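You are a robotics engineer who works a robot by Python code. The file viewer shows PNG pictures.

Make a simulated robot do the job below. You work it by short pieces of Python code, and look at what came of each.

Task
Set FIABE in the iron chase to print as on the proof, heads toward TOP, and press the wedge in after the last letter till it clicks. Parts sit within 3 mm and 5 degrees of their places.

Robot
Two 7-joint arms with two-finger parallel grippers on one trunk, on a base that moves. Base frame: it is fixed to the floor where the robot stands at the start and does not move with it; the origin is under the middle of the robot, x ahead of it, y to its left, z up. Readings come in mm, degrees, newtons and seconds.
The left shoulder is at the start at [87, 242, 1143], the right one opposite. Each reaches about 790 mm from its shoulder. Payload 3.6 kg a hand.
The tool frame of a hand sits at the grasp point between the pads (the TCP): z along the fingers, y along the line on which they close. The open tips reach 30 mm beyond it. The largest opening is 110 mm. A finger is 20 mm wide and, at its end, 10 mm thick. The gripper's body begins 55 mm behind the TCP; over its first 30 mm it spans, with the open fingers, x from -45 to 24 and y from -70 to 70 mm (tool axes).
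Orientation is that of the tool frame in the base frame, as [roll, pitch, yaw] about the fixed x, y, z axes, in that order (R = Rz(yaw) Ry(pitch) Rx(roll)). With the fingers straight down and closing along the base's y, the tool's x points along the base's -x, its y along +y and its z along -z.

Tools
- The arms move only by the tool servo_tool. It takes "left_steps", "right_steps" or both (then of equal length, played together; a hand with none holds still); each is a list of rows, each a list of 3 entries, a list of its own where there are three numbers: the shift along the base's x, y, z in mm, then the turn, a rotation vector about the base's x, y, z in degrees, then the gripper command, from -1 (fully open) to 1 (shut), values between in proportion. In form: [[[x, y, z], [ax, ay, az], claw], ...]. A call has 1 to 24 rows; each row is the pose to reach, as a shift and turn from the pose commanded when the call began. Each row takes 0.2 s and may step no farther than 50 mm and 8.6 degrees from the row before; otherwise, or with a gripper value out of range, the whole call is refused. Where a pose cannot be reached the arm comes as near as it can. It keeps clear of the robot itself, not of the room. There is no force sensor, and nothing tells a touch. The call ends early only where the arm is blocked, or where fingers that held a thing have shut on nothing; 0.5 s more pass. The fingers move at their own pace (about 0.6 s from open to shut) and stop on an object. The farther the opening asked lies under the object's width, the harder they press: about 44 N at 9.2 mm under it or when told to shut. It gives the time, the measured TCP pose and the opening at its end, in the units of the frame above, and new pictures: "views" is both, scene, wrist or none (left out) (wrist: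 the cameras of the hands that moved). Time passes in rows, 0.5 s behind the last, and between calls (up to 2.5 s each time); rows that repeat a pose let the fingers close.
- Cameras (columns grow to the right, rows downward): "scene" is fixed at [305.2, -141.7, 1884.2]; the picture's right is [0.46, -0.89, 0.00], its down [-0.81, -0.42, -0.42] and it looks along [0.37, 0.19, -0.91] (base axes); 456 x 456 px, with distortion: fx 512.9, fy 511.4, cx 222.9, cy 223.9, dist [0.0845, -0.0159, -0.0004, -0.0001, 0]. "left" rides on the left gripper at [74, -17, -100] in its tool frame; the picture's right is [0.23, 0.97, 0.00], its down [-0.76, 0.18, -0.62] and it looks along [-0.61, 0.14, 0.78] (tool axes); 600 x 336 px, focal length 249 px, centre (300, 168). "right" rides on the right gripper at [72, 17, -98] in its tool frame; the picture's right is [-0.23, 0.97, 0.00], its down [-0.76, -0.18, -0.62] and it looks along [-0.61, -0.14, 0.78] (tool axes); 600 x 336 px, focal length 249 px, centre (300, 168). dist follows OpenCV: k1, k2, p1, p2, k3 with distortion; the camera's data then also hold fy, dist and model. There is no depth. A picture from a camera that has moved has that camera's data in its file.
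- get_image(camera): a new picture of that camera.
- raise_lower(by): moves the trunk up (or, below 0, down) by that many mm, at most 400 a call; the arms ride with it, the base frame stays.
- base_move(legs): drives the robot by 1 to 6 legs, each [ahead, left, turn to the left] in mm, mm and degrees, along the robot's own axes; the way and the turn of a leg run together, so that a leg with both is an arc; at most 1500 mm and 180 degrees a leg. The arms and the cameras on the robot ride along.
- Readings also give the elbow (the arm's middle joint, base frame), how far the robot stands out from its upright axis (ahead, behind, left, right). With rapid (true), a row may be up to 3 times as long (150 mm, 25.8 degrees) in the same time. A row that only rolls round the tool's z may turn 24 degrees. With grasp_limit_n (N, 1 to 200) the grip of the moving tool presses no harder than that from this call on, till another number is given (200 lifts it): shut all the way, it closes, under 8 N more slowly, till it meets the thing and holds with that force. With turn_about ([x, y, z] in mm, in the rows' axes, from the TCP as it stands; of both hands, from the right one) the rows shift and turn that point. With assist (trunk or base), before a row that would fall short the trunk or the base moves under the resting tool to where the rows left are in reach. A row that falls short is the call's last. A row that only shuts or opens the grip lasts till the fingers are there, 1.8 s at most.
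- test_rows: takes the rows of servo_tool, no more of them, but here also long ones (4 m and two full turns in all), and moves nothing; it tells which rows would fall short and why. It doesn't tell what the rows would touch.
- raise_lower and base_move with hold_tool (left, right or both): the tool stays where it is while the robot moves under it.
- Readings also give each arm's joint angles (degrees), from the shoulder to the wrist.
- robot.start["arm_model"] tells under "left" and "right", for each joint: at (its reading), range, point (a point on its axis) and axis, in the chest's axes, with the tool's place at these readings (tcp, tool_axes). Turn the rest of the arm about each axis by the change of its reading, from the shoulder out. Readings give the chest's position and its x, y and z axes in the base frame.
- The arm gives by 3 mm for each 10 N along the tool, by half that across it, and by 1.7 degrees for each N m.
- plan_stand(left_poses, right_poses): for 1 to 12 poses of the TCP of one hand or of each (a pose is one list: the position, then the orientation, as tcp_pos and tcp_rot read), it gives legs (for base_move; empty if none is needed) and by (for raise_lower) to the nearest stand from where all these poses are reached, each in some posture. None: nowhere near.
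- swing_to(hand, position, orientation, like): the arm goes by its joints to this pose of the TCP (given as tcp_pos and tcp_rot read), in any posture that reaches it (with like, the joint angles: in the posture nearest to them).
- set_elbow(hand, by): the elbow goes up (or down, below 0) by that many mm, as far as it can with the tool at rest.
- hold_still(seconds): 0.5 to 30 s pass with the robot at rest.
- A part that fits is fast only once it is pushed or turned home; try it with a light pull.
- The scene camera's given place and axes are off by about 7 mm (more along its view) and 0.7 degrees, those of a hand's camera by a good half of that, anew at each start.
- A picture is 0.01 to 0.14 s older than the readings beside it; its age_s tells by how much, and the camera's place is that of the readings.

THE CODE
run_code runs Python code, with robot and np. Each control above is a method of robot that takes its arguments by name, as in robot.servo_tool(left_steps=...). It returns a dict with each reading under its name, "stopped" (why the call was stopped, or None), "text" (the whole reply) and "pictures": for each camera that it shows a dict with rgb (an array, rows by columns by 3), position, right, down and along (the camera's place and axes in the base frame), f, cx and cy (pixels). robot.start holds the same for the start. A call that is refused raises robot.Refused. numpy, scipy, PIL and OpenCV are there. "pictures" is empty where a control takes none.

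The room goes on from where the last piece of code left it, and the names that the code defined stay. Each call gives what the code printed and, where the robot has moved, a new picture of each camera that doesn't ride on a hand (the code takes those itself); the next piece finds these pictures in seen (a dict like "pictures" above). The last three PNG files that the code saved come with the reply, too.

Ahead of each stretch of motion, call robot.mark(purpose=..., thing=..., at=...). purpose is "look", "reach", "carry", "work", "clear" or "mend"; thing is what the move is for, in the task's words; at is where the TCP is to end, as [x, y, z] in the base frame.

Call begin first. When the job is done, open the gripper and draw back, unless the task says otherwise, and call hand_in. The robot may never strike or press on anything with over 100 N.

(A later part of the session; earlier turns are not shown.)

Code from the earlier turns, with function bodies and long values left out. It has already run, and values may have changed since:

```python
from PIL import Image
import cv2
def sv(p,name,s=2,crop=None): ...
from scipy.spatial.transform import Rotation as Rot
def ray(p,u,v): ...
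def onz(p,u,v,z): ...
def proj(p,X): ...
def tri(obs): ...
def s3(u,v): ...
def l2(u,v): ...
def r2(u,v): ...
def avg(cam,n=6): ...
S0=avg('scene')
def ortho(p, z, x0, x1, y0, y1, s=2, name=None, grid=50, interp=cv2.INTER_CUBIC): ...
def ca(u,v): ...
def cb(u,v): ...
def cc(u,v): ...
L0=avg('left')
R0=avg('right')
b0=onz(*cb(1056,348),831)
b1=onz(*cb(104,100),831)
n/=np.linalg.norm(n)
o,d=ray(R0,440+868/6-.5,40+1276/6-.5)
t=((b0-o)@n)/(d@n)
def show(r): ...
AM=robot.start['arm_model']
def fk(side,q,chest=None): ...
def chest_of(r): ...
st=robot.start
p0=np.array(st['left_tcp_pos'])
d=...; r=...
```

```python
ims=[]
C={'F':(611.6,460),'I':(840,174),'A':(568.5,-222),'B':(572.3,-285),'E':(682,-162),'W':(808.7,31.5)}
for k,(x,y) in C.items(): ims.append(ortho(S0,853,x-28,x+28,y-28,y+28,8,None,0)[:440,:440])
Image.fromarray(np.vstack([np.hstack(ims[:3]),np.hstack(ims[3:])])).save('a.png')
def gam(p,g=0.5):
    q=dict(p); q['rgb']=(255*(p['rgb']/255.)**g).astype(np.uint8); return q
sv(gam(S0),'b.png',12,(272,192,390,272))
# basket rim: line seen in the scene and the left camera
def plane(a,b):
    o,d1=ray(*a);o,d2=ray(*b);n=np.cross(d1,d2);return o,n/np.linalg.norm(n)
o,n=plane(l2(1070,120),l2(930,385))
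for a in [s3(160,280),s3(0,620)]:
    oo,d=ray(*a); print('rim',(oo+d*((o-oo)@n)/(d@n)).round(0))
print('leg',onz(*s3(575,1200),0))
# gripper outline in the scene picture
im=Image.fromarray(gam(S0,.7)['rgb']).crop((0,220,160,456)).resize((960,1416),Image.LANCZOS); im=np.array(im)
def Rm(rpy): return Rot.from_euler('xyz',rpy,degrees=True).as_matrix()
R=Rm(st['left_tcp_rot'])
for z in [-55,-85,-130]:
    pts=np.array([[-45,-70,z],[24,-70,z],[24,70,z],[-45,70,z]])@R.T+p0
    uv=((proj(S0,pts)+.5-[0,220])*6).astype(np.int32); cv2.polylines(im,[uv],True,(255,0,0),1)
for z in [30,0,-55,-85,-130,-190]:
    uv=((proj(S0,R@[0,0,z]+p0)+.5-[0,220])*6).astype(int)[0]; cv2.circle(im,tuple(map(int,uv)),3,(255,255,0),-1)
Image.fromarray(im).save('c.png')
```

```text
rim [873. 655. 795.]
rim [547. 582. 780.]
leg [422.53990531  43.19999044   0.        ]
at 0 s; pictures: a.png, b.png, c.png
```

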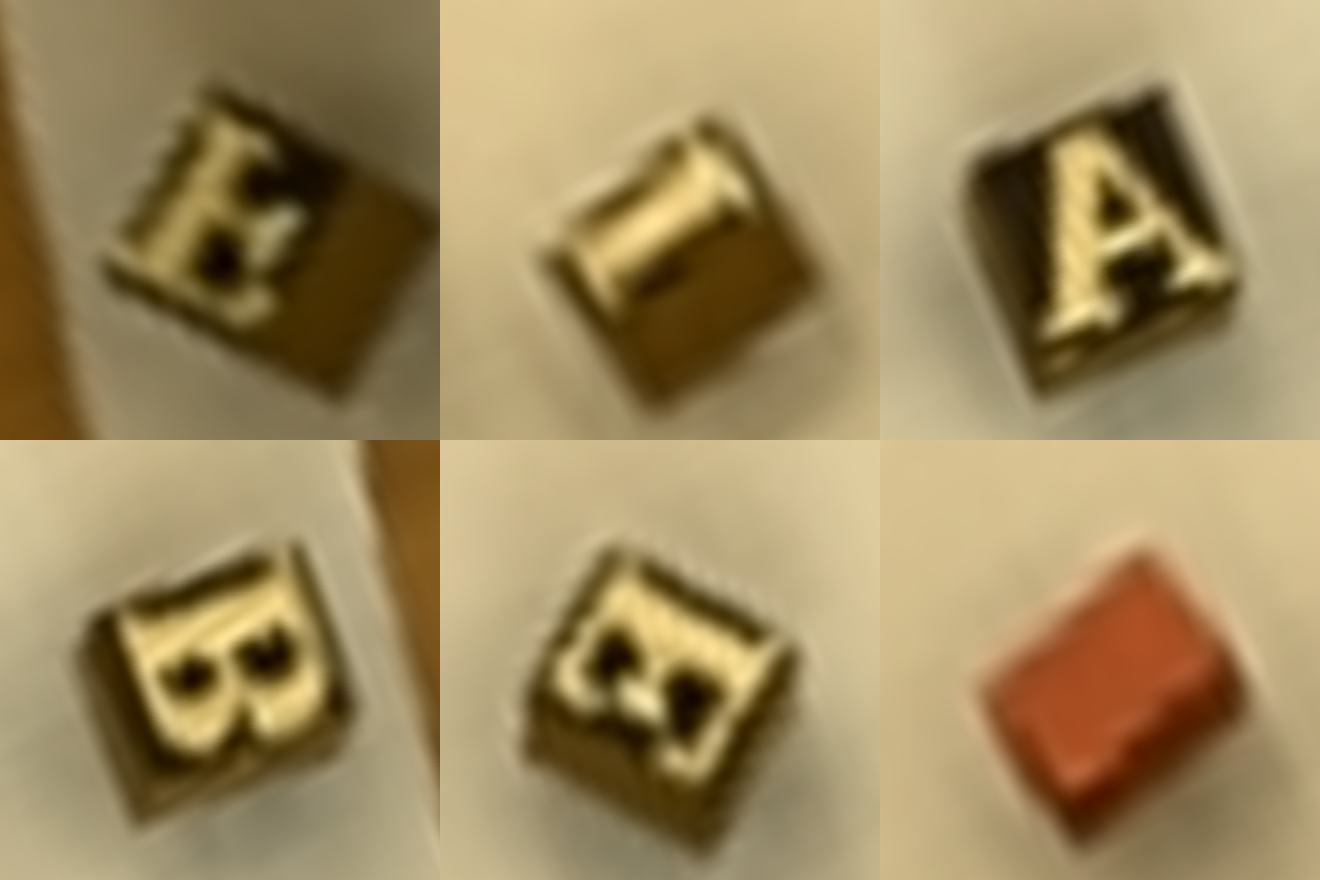

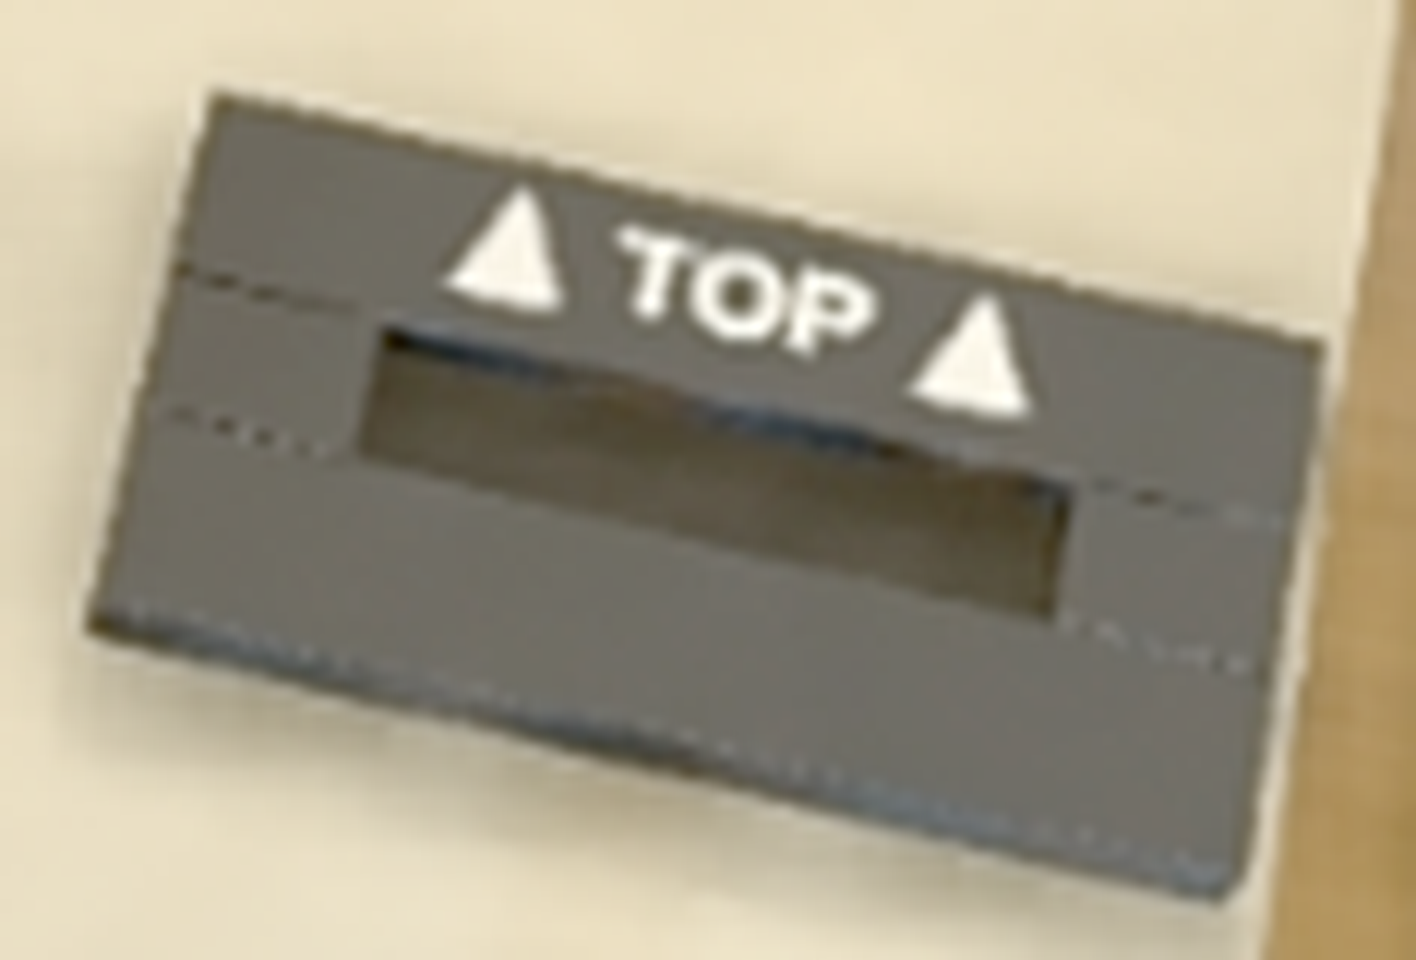

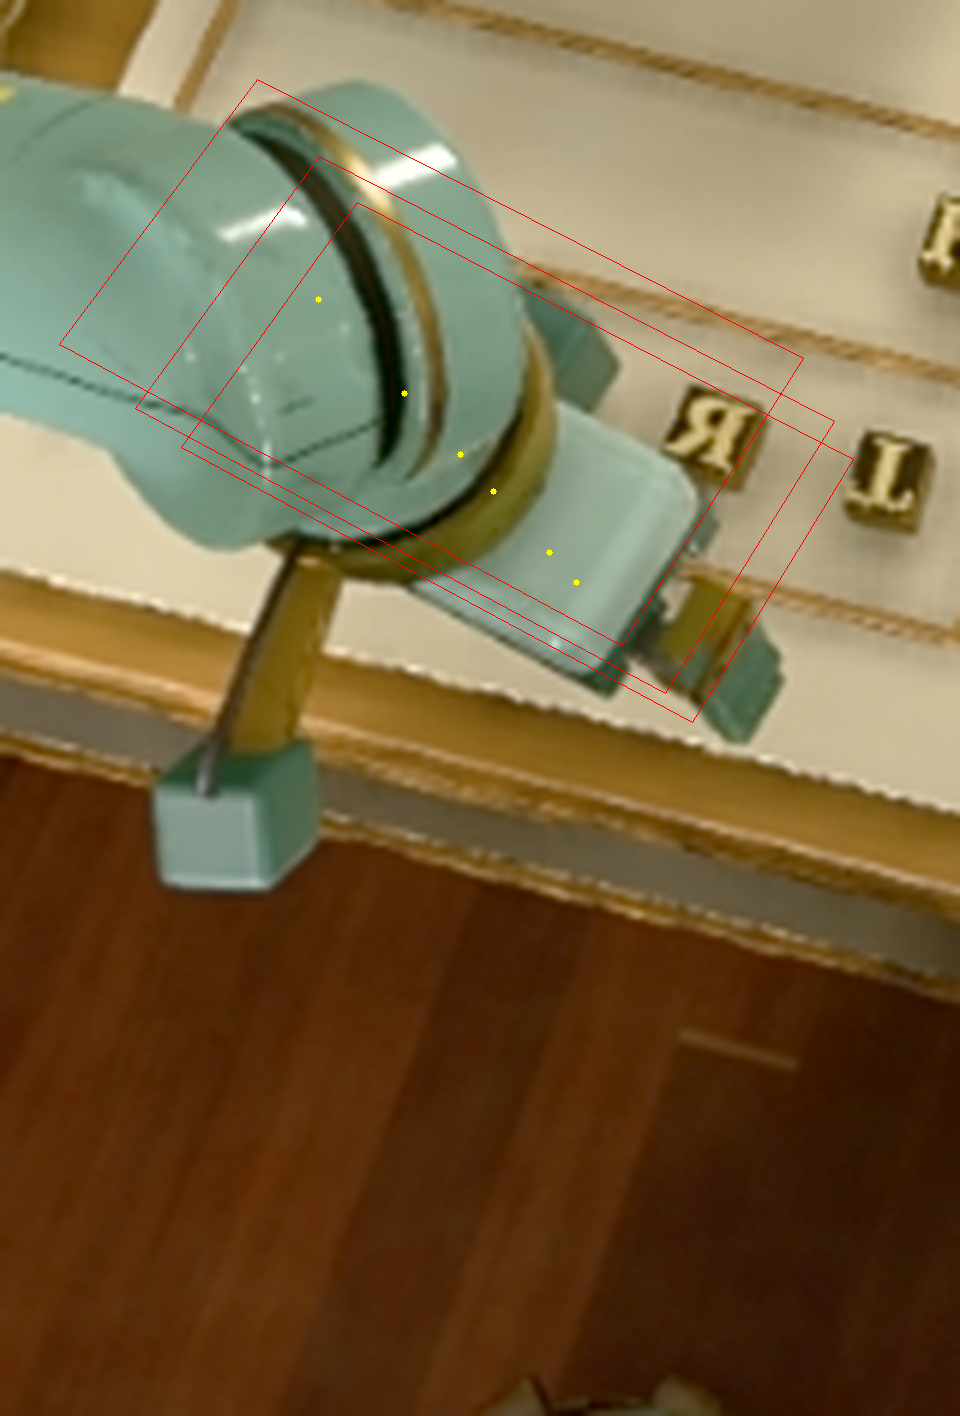

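```python
from scipy.interpolate import PchipInterpolator
last=robot.start
def claw(w): return float(np.clip(1-2*w/110,-1,1))
def Rtool(yaw,tilt=(0,0,0)): return Rot.from_rotvec(np.radians(tilt))*Rot.from_euler('xyz',[180,0,yaw],degrees=True)
state={'left':dict(yaw=180.,tilt=np.zeros(3),w=110.),'right':dict(yaw=180.,tilt=np.zeros(3),w=110.)}
def plan(wps,side='left',v=40,wv=7.5,nmin=2):
    """wps: list of dict(p,yaw,tilt,w); smooth path from the measured pose; returns absolute poses"""
    s=state[side]; p=np.array(last[side+'_tcp_pos'])
    K=[np.r_[p,s['yaw'],s['tilt'],s['w']]]
    for w in wps:
        k=K[-1].copy()
        if 'p' in w: k[:3]=w['p']
        if 'yaw' in w: k[3]=w['yaw']
        if 'tilt' in w: k[4:7]=w['tilt']
        if 'w' in w: k[7]=w['w']
        K.append(k)
    K=np.array(K); d=np.diff(K,axis=0)
    vs=np.array([w.get('v',v) for w in wps])
    T=np.r_[0,np.cumsum(np.maximum.reduce([np.linalg.norm(d[:,:3],axis=1)/vs,np.linalg.norm(d[:,3:7],axis=1)/wv,np.full(len(d),.5)]))]
    f=PchipInterpolator(T,K); tt=np.linspace(0,T[-1],1000); Q=f(tt); dq=np.diff(Q,axis=0)
    c=np.r_[0,np.cumsum(np.maximum.reduce([np.linalg.norm(dq[:,:3],axis=1)/v,np.linalg.norm(dq[:,3:7],axis=1)/wv,np.diff(tt)*.8]))]
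    n=max(nmin,int(np.ceil(c[-1]+1.0))); wgt=np.ones(n); wgt[0]=wgt[-1]=.5
    return f(np.interp(np.cumsum(wgt)/wgt.sum()*c[-1],c,tt))
def rows_of(Q,side='left',fixrot=False):
    s=state[side]; p=np.array(last[side+'_tcp_pos'])
    R0_=Rot.from_euler('xyz',last[side+'_tcp_rot'],degrees=True) if fixrot else Rtool(s['yaw'],s['tilt'])
    return [[(q[:3]-p).round(2).tolist(),np.degrees((Rtool(q[3],q[4:7])*R0_.inv()).as_rotvec()).round(3).tolist(),claw(q[7])] for q in Q]
def brief(r,side='left'):
    print('t',r.get('clock'),'stopped',r['stopped'],r[side+'_tcp_pos'],r[side+'_tcp_rot'],'w',r[side+'_gripper_width'],'q',r[side+'_joint angles'],'elbow',r[side+'_elbow'],'chest',r['chest position'])
    extra=[k for k in r if k not in robot.start]
    for k in extra: print(k,r[k])
def go(wps,side='left',test=False,fixrot=False,tail=0,v=40,wv=7.5,nmin=2,**kw):
    global last
    Q=plan(wps,side,v,wv,nmin); rows=rows_of(Q,side,fixrot); rows+= [rows[-1]]*tail
    if test:
        print(len(rows),robot.test_rows(**{side+'_steps':rows})['text']); return Q
    r=robot.servo_tool(**{side+'_steps':rows},**kw); last=r
    state[side].update(yaw=Q[-1][3],tilt=Q[-1][4:7],w=Q[-1][7]); brief(r,side); return r
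np.set_printoptions(suppress=True,precision=2,linewidth=150)
th=np.radians(13.4); U=np.array([np.cos(th),np.sin(th),0]); V=np.array([-np.sin(th),np.cos(th),0]); Z=np.array([0,0,1.])
def uv(X): X=np.array(X); return np.array([X@U,X@V,X[2]])
for z in [830,860,890,920]:
    print(z,uv(onz(*s3(2,672),z)),uv(onz(*s3(178,290),z)),uv(onz(*l2(915,400),z)),uv(onz(*l2(1075,110),z)),uv(onz(*l2(975,345),z)))
print(go([dict(p=[590,435,1020],yaw=232,w=62),dict(p=[606,457,960],yaw=240,w=56)],test=True))
sv(gam(L0,.7),'a.png',8,(90,80,230,210)); sv(gam(L0,.7),'b.png',8,(370,120,510,260))
```

```text
830 [608.89 390.61 830.  ] [971.5  396.49 830.  ] [748.6  389.19 830.  ] [437.7  388.39 830.  ] [667.24 419.82 830.  ]
860 [599.08 373.56 860.  ] [951.37 379.27 860.  ] [717.52 362.32 860.  ] [430.01 361.58 860.  ] [642.28 390.65 860.  ]
890 [589.27 356.51 890.  ] [931.23 362.06 890.  ] [686.45 335.45 890.  ] [422.32 334.77 890.  ] [617.33 361.48 890.  ]
920 [579.45 339.46 920.  ] [911.1  344.84 920.  ] [655.38 308.58 920.  ] [414.63 307.97 920.  ] [592.38 332.3  920.  ]
13 every row is in reach
[[ 402.03  142.68 1126.93  182.01    0.      0.      0.    107.91]
 [ 422.3   175.19 1125.52  186.16    0.      0.      0.    103.66]
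 [ 442.57  207.6  1122.55  190.46    0.      0.      0.     99.33]
 [ 462.8   239.83 1117.81  194.95    0.      0.      0.     94.9 ]
 [ 482.94  271.75 1111.09  199.65    0.      0.      0.     90.37]
 [ 502.92  303.21 1102.11  204.6     0.      0.      0.     85.72]
 [ 522.65  333.99 1090.57  209.81    0.      0.      0.     80.94]
 [ 541.97  363.78 1076.11  215.33    0.      0.      0.     76.01]
 [ 560.68  392.14 1058.37  221.2     0.      0.      0.     70.93]
 [ 578.2   418.06 1037.36  227.35    0.      0.      0.     65.78]
 [ 593.28  439.61 1013.16  233.41    0.      0.      0.     60.88]
 [ 602.36  452.16  978.19  237.92    0.      0.      0.     57.5 ]
 [ 606.    457.    960.    240.      0.      0.      0.     56.  ]]
at 0 s; pictures: scene, a.png, b.png
```

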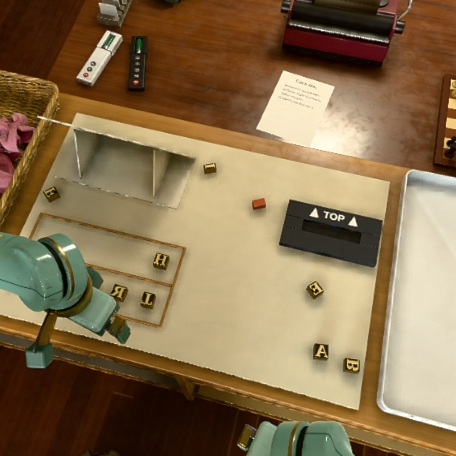

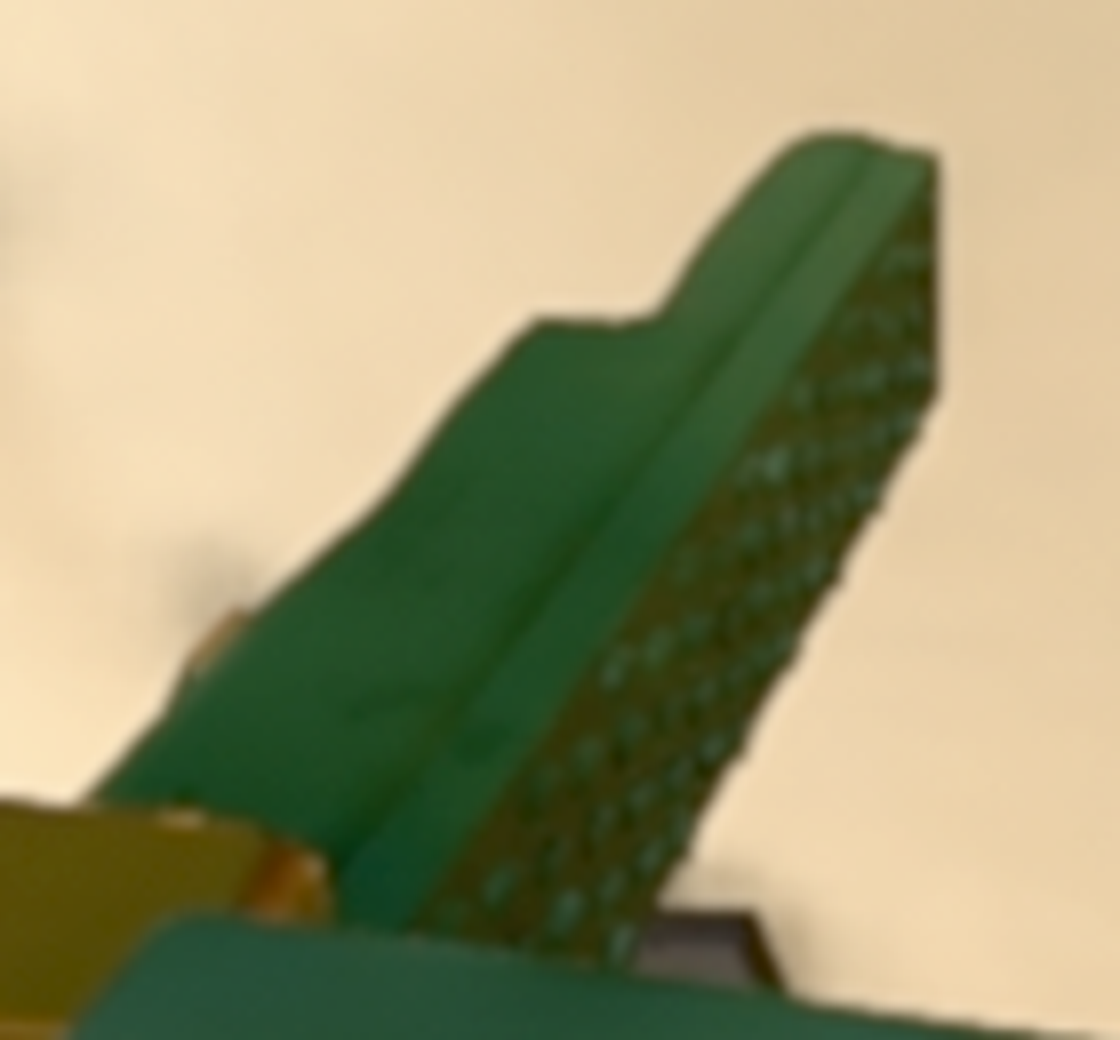

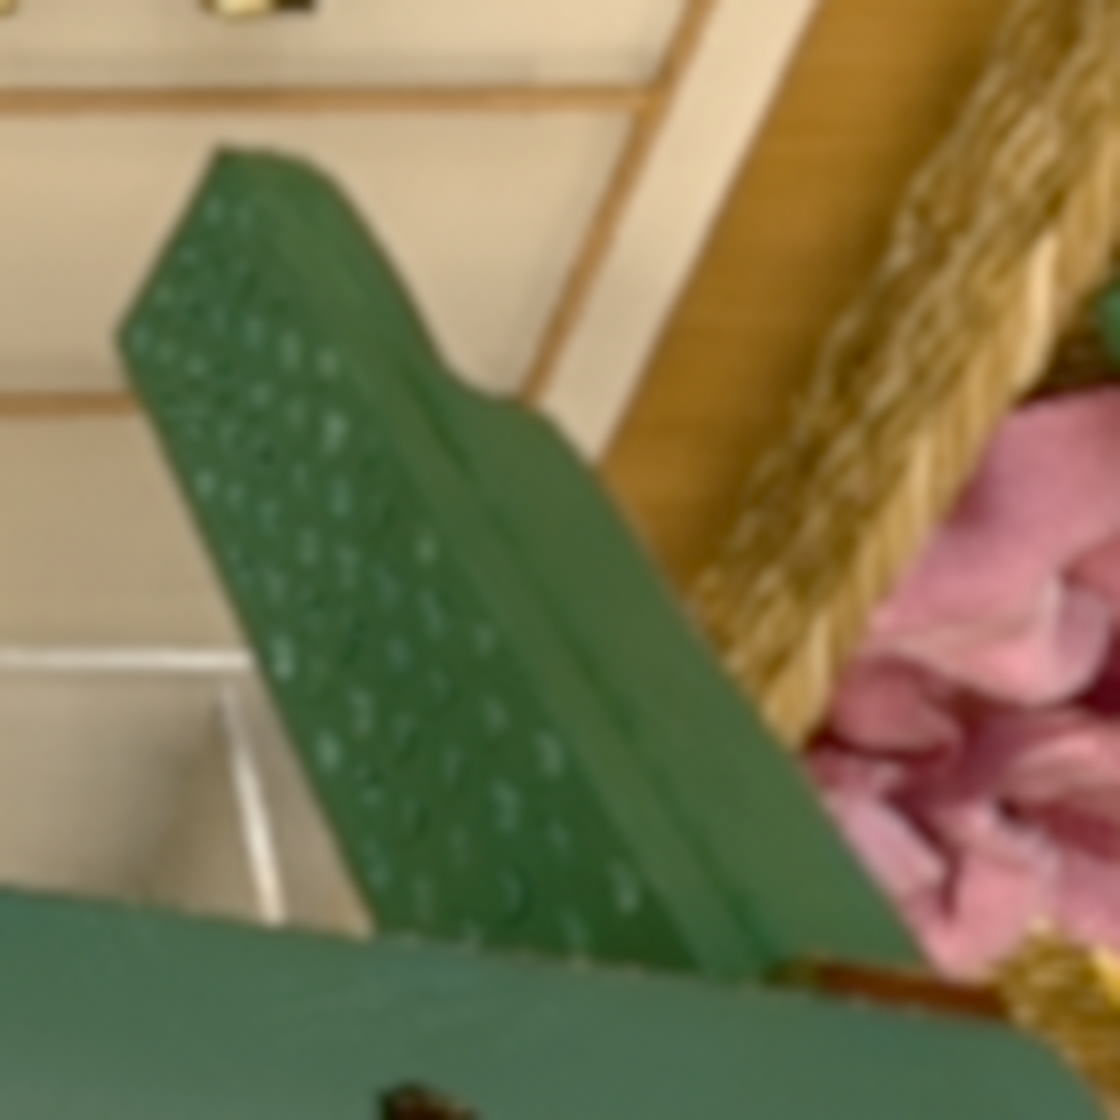

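```python
def snap(side='left',n=5):
    p=avg(side,n); p['tcp']=np.array(last[side+'_tcp_pos']); p['R']=Rm(last[side+'_tcp_rot']); p['w']=last[side+'_gripper_width']; return p
L0['tcp']=np.array(st['left_tcp_pos']);L0['R']=Rm(st['left_tcp_rot']);L0['w']=st['left_gripper_width']
def camtool(p): return p['R'].T@(p['position']-p['tcp']), p['R'].T@np.array([p['right'],p['down'],p['along']]).T
print(camtool(L0))
robot.mark(purpose='reach',thing='letter F',at=[611,460,876])
r=go([dict(p=[590,435,1020],yaw=232,w=62),dict(p=[606,457,950],yaw=240,w=56)])
L1=snap(); print(camtool(L1)); sv(L1,'a.png',2)
print(robot.get_image(camera='left')['text'])
```

```text
(array([  72.82,  -17.6 , -101.93]), array([[ 0.23, -0.76, -0.61],
       [ 0.97,  0.18,  0.14],
       [-0.  , -0.62,  0.78]]))
t 3.6 stopped None [604.7, 456.5, 951.3] [179.9, -0.1, -120.0] w 55.7 q [108.8, 47.5, -107.6, 53.7, 132.8, -101.3, 96.1] elbow [317.0, 454.6, 1166.5] chest [67.2, -0.2, 1145.2]
left joints allow a turn about the tool's z of [280.0, -80.0]
(array([  73.27,  -18.82, -100.81]), array([[ 0.23, -0.76, -0.61],
       [ 0.97,  0.18,  0.14],
       [ 0.  , -0.62,  0.78]]))
taken
at 4 s; pictures: scene, a.png
```

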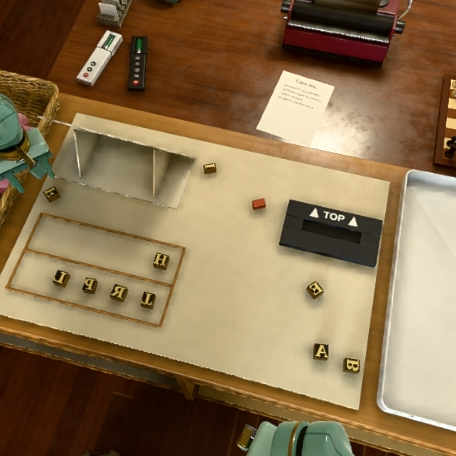

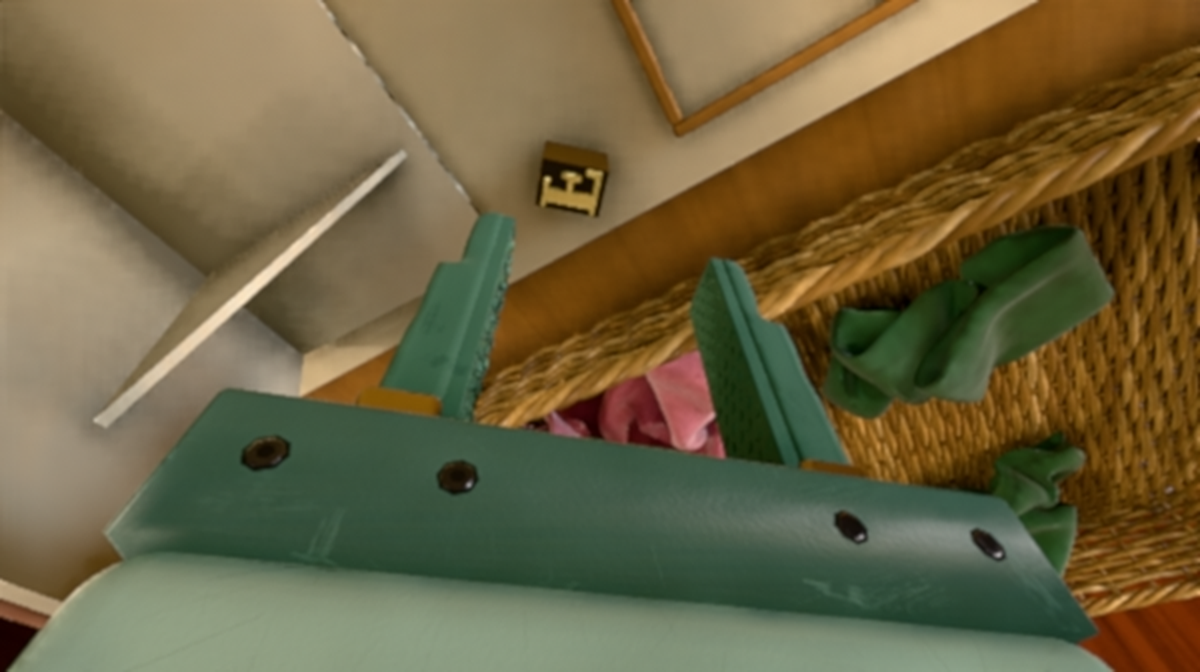

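```python
S1=avg('scene')
sv(gam(L1,.6),'a.png',16,(230,60,320,140)); sv(gam(L1,.6),'b.png',12,(320,50,390,175)); sv(gam(S1,.7),'c.png',7,(0,160,200,340))
print(L1['position'],L1['right'],L1['down'],L1['along'], repr(float(L1['position'][0])),repr(float(L1['right'][0])))
```

```text
[ 584.6  383.7 1052.2] [-0.96  0.29  0.  ] [0.23 0.75 0.62] [ 0.18  0.59 -0.78] 584.6 -0.9564
at 4 s; pictures: a.png, b.png, c.png
```

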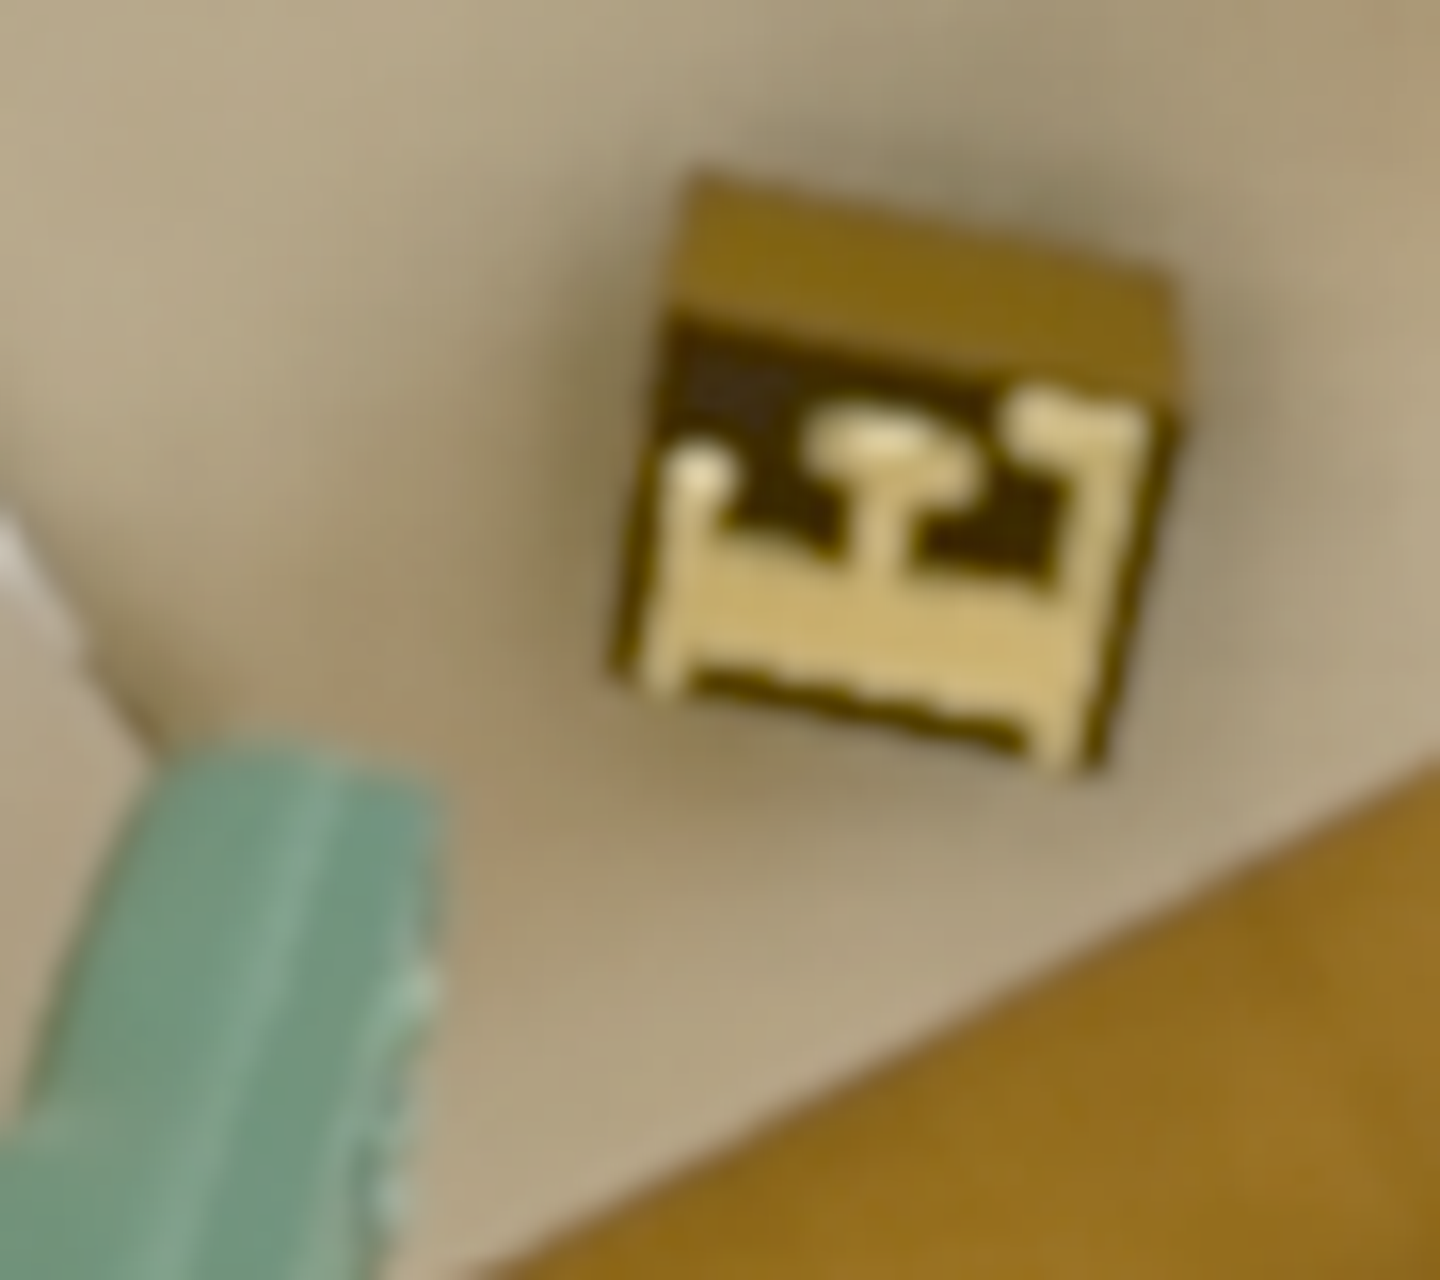

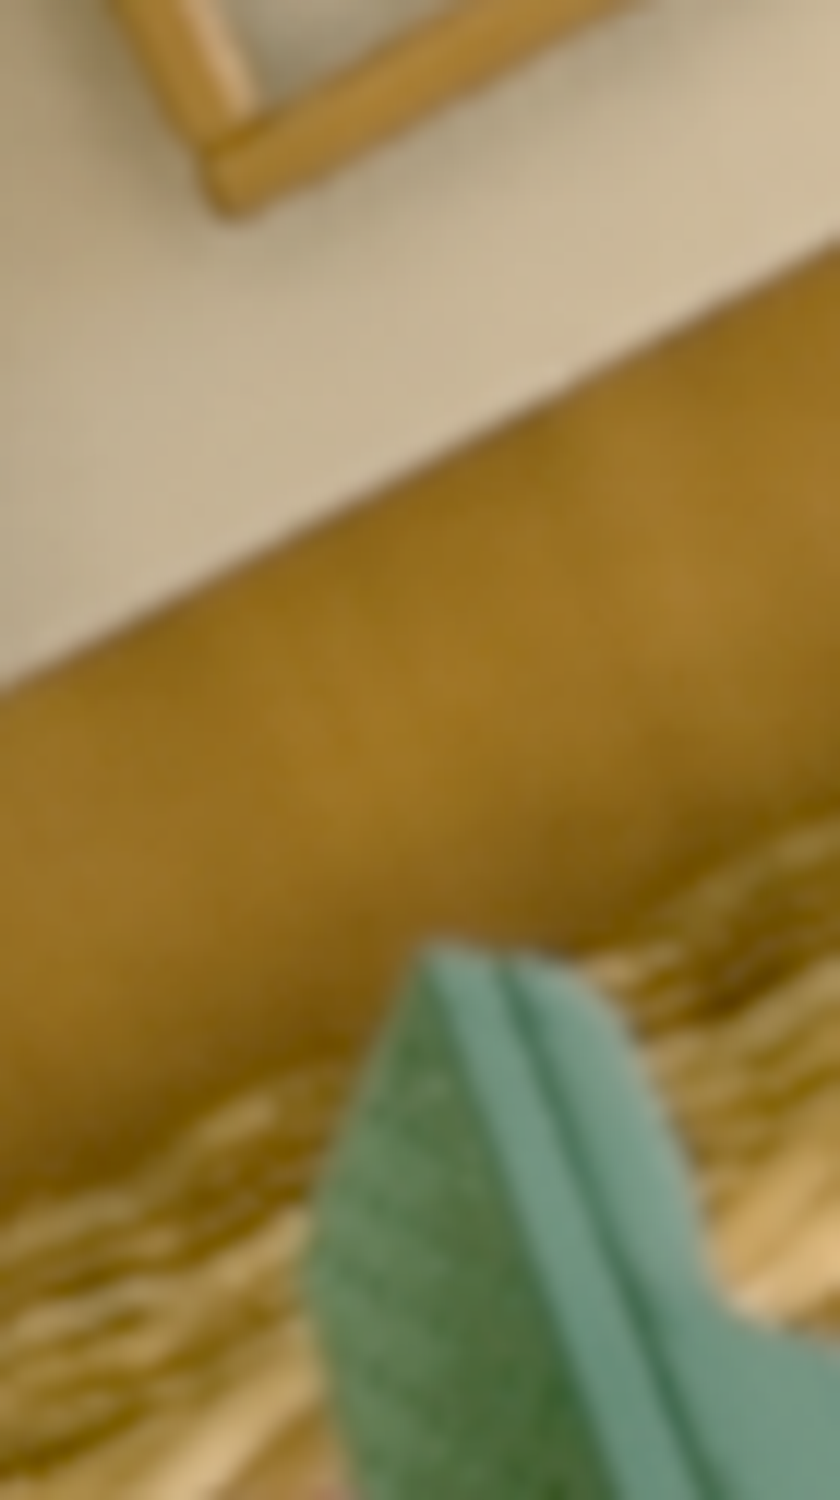

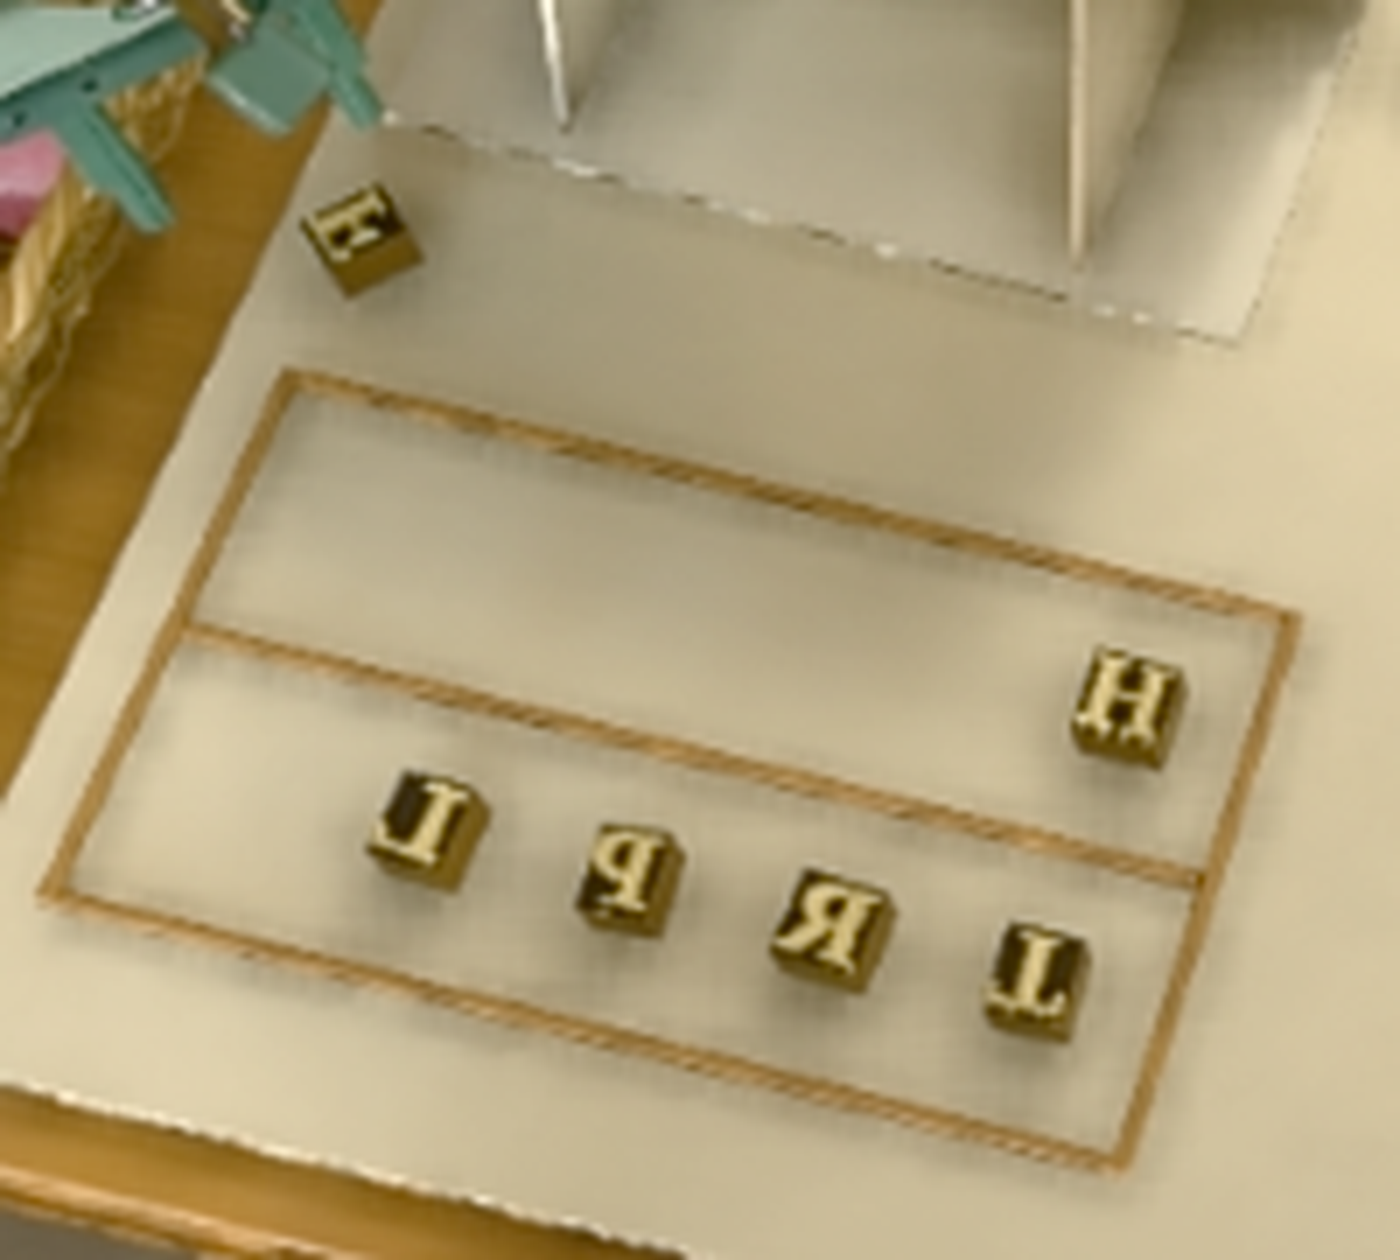

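```python
from scipy.optimize import least_squares
def camR(p): 
    M=np.array([p['right'],p['down'],p['along']]).T; u_,s_,v_=np.linalg.svd(M); return u_@v_
CT={'left':np.array([74.,-17,-100]),'right':np.array([72.,17,-98])}
CR={'left':Rot.from_matrix([L0['R'].T@camR(L0),L1['R'].T@camR(L1)]).mean().as_matrix(),'right':Rm(st['right_tcp_rot']).T@camR(R0)}
def toolpose(p,side='left'):
    R=camR(p)@CR[side].T; return p['position']-R@CT[side],R
for p in (L0,L1): t,R=toolpose(p); print(t,Rot.from_matrix(R).as_euler('xyz',degrees=True))
PAR={}; OBS=[]
def par(n,v,s): PAR[n]=[np.atleast_1d(np.array(v,float)),np.broadcast_to(np.array(s,float),np.atleast_1d(v).shape).copy()]
par('scene',np.zeros(6),[6,6,10,.6,.6,.6]); par('left',np.zeros(6),[3,3,3,.35,.35,.35]); par('right',np.zeros(6),[3,3,3,.35,.35,.35])
par('zm',830,10); par('H',23,4); par('body',26,2); par('fin',[10,0,30],[.5,.5,.7]); par('zc',4,2)
def cal(p,kind,X):
    q=dict(p); e=X[kind]; dR=Rot.from_rotvec(np.radians(e[3:])).as_matrix()
    if kind=='scene': q['position']=p['position']+e[:3]; M=dR@camR(p)
    else:
        t,R=toolpose(p,kind); q['position']=p['position']+R@e[:3]; M=R@dR@CR[kind]; q['cx']=p['cx']-.5; q['cy']=p['cy']-.5
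    q['right'],q['down'],q['along']=M.T; return q
for p in (S0,S1): p['kind']='scene'
for p in (L0,L1): p['kind']='left'
R0['kind']='right'; R0['w']=110.1
def ob(p,org,s,px,fn,sig=.4,name=''): OBS.append((p,np.array(org)+(np.array(px)+.5)/s-.5,fn,sig,name))
def fing(p,sx,sy):
    t,R=toolpose(p,p['kind']); return lambda X: t+R@np.array([sx*X['fin'][0],sy*(p['w']/2+X['fin'][1]),X['fin'][2]])
def letter(n,sh,sl,top):
    # sh: +1 head side, sl: +1 left of head
    def f(X):
        x,y,h,w=X[n]; h=np.radians(h); a=np.array([np.cos(h),np.sin(h),0]); b=np.array([-a[1],a[0],0])
        return np.array([x,y,X['zm'][0]+top*X['H'][0]])+a*sh*X['body'][0]/2+b*sl*w/2
    return f
def flat(n,dz=None): return lambda X: np.r_[X[n],X['zm'][0]+(X[dz][0] if dz else 0)]
ob(L0,(90,80),8,(938,152),fing(L0,1,-1),.3,'f');ob(L0,(90,80),8,(941,395),fing(L0,-1,-1),.5,'f');ob(L0,(370,120),8,(219,144),fing(L0,1,1),.3,'f');ob(L0,(370,120),8,(112,341),fing(L0,-1,1),.3,'f')
ob(L1,(230,60),16,(445,783),fing(L1,1,-1),.4,'f');ob(L1,(320,50),12,(422,940),fing(L1,1,1),.4,'f');ob(L1,(320,50),12,(300,1265),fing(L1,-1,1),.8,'f')
par('F',[611,460,150,21],[20,20,20,5])
for px,a in [((668,312),(-1,1,1)),((1190,412),(1,1,1)),((1106,774),(1,-1,1)),((606,679),(-1,-1,1)),((690,168),(-1,1,0)),((1174,264),(1,1,0))]: ob(L1,(230,60),16,px,letter('F',*a),.4,'F')
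for px,a in [((383,180),(-1,-1,1)),((301,219),(1,-1,1)),((350,297),(1,1,0)),((426,259),(-1,1,0))]: ob(S1,(0,160),7,px,letter('F',*a),.4,'Fs')
par('c1',[471,85],30);par('c2',[645,126],30);par('c3',[570,460],30);par('c4',[390,420],30);par('m1',[506,-329],30)
ob(S1,(0,160),7,(1130,1172),flat('c1','zc'));ob(S1,(0,160),7,(1303,612),flat('c2','zc'));ob(S1,(0,160),7,(284,367),flat('c3','zc'));ob(S1,(0,160),7,(36,900),flat('c4','zc'))
ob(L0,(250,70),6,(76,84),flat('c1','zc'));ob(L0,(250,70),6,(129,616),flat('c2','zc'));ob(L0,(250,70),6,(1356,71),flat('c4','zc'))
ob(L1,(320,50),12,(228,228),flat('c3','zc'),.6)
ob(R0,(440,40),6,(333,178),flat('c1','zc'));ob(R0,(440,40),6,(335,669),flat('c2','zc'))
ob(R0,(0,0),2,(532,272),flat('m1'),.7);ob(S0,(0,0),3,(1076,1228),flat('m1'),.7)
par('T',[506,134,193,22],[20,20,10,5])
for px,a in [((196,198),(1,1,0)),((277,196),(1,-1,0)),((195,319),(-1,1,1)),((281,318),(-1,-1,1))]: ob(L0,(250,70),6,px,letter('T',*a),.5,'T')
for px,a in [((446,236),(1,1,0)),((541,201),(1,-1,0)),((594,229),(1,-1,1)),((493,348),(-1,1,1)),((447,319),(-1,1,0))]: ob(R0,(440,40),6,px,letter('T',*a),.5,'Tr')
for px,a in [((789,198),(1,1)),((788,252),(-1,1)),((431,272),(1,-1)),((454,317),(-1,-1))]: ob(R0,(0,0),2,px,fing(R0,*a),.7,'fr')
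EXTRA=[]
def solve(show=(),thr=1.0):
    global X_
    names=list(PAR); sz=[len(PAR[n][0]) for n in names]; ix=np.r_[0,np.cumsum(sz)]
    x0=np.concatenate([PAR[n][0] for n in names]); s0=np.concatenate([PAR[n][1] for n in names])
    un=lambda x:{n:x[ix[i]:ix[i+1]] for i,n in enumerate(names)}
    def res(x):
        X=un(x); cams={}; out=[]
        for p,px,fn,sig,nm in OBS:
            if id(p) not in cams: cams[id(p)]=cal(p,p['kind'],X)
            Pt=fn(X); q=proj(cams[id(p)],Pt)
            if len(q)==1: out.append((q[0]-px)/sig)
            else:
                d=q[1]-q[0]; d/=np.linalg.norm(d); out.append(np.array([((q[0]-px)@[-d[1],d[0]])/sig,0]))
        return np.concatenate(out+[(x-x0)/s0]+[np.atleast_1d(e(X)) for e in EXTRA])
    xi=np.concatenate([X_[n] if 'X_' in globals() and n in X_ and len(X_[n])==len(PAR[n][0]) else PAR[n][0] for n in names])
    s=least_squares(res,xi,loss='soft_l1',f_scale=2); X_=un(s.x); sd=un(np.sqrt(np.diag(np.linalg.inv(s.jac.T@s.jac))))
    for n in (show or names): print(n,X_[n],'+-',sd[n])
    r=s.fun[:2*len(OBS)].reshape(-1,2)*np.array([o[3] for o in OBS])[:,None]
    print('rms',np.sqrt((r**2).mean()).round(2),[(i,OBS[i][4],r[i].round(1).tolist()) for i in range(len(r)) if np.abs(r[i]).max()>thr])
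solve()
```

```text
[ 393.06  125.93 1129.04] [ 179.97    0.1  -179.94]
[606.76 456.17 952.09] [ 179.93   -0.1  -120.06]
scene [ 0.06 -1.91 -3.54 -0.05 -0.36 -0.12] +- [5.09 4.68 3.84 0.25 0.28 0.15]
left [-1.41 -2.77  2.53 -0.32  0.25  0.22] +- [0.64 0.46 0.97 0.15 0.19 0.11]
right [ 6.3  -0.63 -8.28  0.29 -0.18 -0.15] +- [0.75 0.63 1.09 0.19 0.2  0.13]
zm [827.72] +- [2.24]
H [21.74] +- [0.67]
body [26.82] +- [0.34]
fin [ 9.48  0.44 30.11] +- [0.11 0.27 0.68]
zc [3.03] +- [1.09]
F [621.13 456.85 151.01  20.13] +- [0.42 0.75 0.51 0.4 ]
c1 [471.64  82.18] +- [1.04 0.91]
c2 [650.58 124.47] +- [1.51 1.03]
c3 [573.39 456.34] +- [0.52 0.8 ]
c4 [393.17 414.39] +- [0.81 1.39]
m1 [ 511.88 -331.35] +- [2.2  2.09]
T [508.05 133.72 193.75  22.92] +- [1.16 0.87 1.06 0.55]
rms 0.28 []
at 4 s; pictures: none, as the robot has not moved
```

```python
state['left']['p']=toolpose(L1)[0]; state['right']['p']=toolpose(R0,'right')[0]
def plan(wps,side='left',v=40,wv=7.5,nmin=2):
    s=state[side]
    K=[np.r_[s['p'],s['yaw'],s['tilt'],s['w']]]
    for w in wps:
        k=K[-1].copy()
        if 'p' in w: k[:3]=w['p']
        if 'd' in w: k[:3]+=w['d']
        if 'yaw' in w: k[3]=w['yaw']
        if 'tilt' in w: k[4:7]=w['tilt']
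        if 'w' in w: k[7]=w['w']
        K.append(k)
    K=np.array(K); d=np.diff(K,axis=0)
    vs=np.array([w.get('v',v) for w in wps])
    T=np.r_[0,np.cumsum(np.maximum.reduce([np.linalg.norm(d[:,:3],axis=1)/vs,np.linalg.norm(d[:,3:7],axis=1)/wv,np.full(len(d),.5)]))]
    f=PchipInterpolator(T,K); tt=np.linspace(0,T[-1],1000); Q=f(tt); dq=np.diff(Q,axis=0)
    c=np.r_[0,np.cumsum(np.maximum.reduce([np.linalg.norm(dq[:,:3],axis=1)/v,np.linalg.norm(dq[:,3:7],axis=1)/wv,np.diff(tt)*.8]))]
    n=max(nmin,int(np.ceil(c[-1]+1.0))); wgt=np.ones(n); wgt[0]=wgt[-1]=.5
    return f(np.interp(np.cumsum(wgt)/wgt.sum()*c[-1],c,tt))
def rows_of(Q,side='left'):
    s=state[side]; R0_=Rtool(s['yaw'],s['tilt'])
    return [[(q[:3]-s['p']).round(2).tolist(),np.degrees((Rtool(q[3],q[4:7])*R0_.inv()).as_rotvec()).round(3).tolist(),claw(q[7])] for q in Q]
def play(Q,side='left',test=False,**kw):
    global last
    rows=rows_of(Q,side)
    if test:
        print(len(rows),robot.test_rows(**{side+'_steps':rows})['text']); return Q
    r=robot.servo_tool(**{side+'_steps':rows},**kw); last=r
    state[side].update(p=Q[-1][:3].copy(),yaw=Q[-1][3],tilt=Q[-1][4:7].copy(),w=Q[-1][7]); brief(r,side); return r
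def go(wps,side='left',test=False,then_w=None,v=40,wv=7.5,nmin=2,**kw):
    Q=plan(wps,side,v,wv,nmin)
    if then_w is not None:
        q=Q[-1].copy(); q[7]=then_w; Q=np.vstack([Q,q])
    return play(Q,side,test,**kw)
def snap(side='left',n=5):
    p=avg(side,n); p['kind']=side; p['w']=last[side+'_gripper_width']; t,R=toolpose(p,side); p['t']=t; p['R']=R
    print('tool by camera',t,Rot.from_matrix(R).as_euler('xyz',degrees=True),'minus cmd',t-state[side]['p'],'uv',uv(t)); return p
robot.mark(purpose='reach',thing='letter F',at=[621,457,872])
go([dict(p=[620,456.8,905],yaw=241,w=48,v=25),dict(p=[621.1,456.8,876],w=46,v=15)])
L2=snap(); sv(L2,'a.png',2); sv(gam(L2,.6),'b.png',12,(250,85,370,175))
```

```text
t 5.0 stopped None [621.1, 457.4, 874.8] [179.8, -0.1, -119.0] w 45.9 q [98.1, 41.4, -105.1, 42.1, 129.0, -92.4, 88.1] elbow [339.1, 425.8, 1125.0] chest [67.3, -0.1, 1145.2]
left joints allow a turn about the tool's z of [260.0, -90.0]
tool by camera [622.15 458.48 876.06] [ 179.94   -0.04 -118.91] minus cmd [1.05 1.68 0.06] uv [711.47 301.82 876.06]
at 5 s; pictures: scene, a.png, b.png
```

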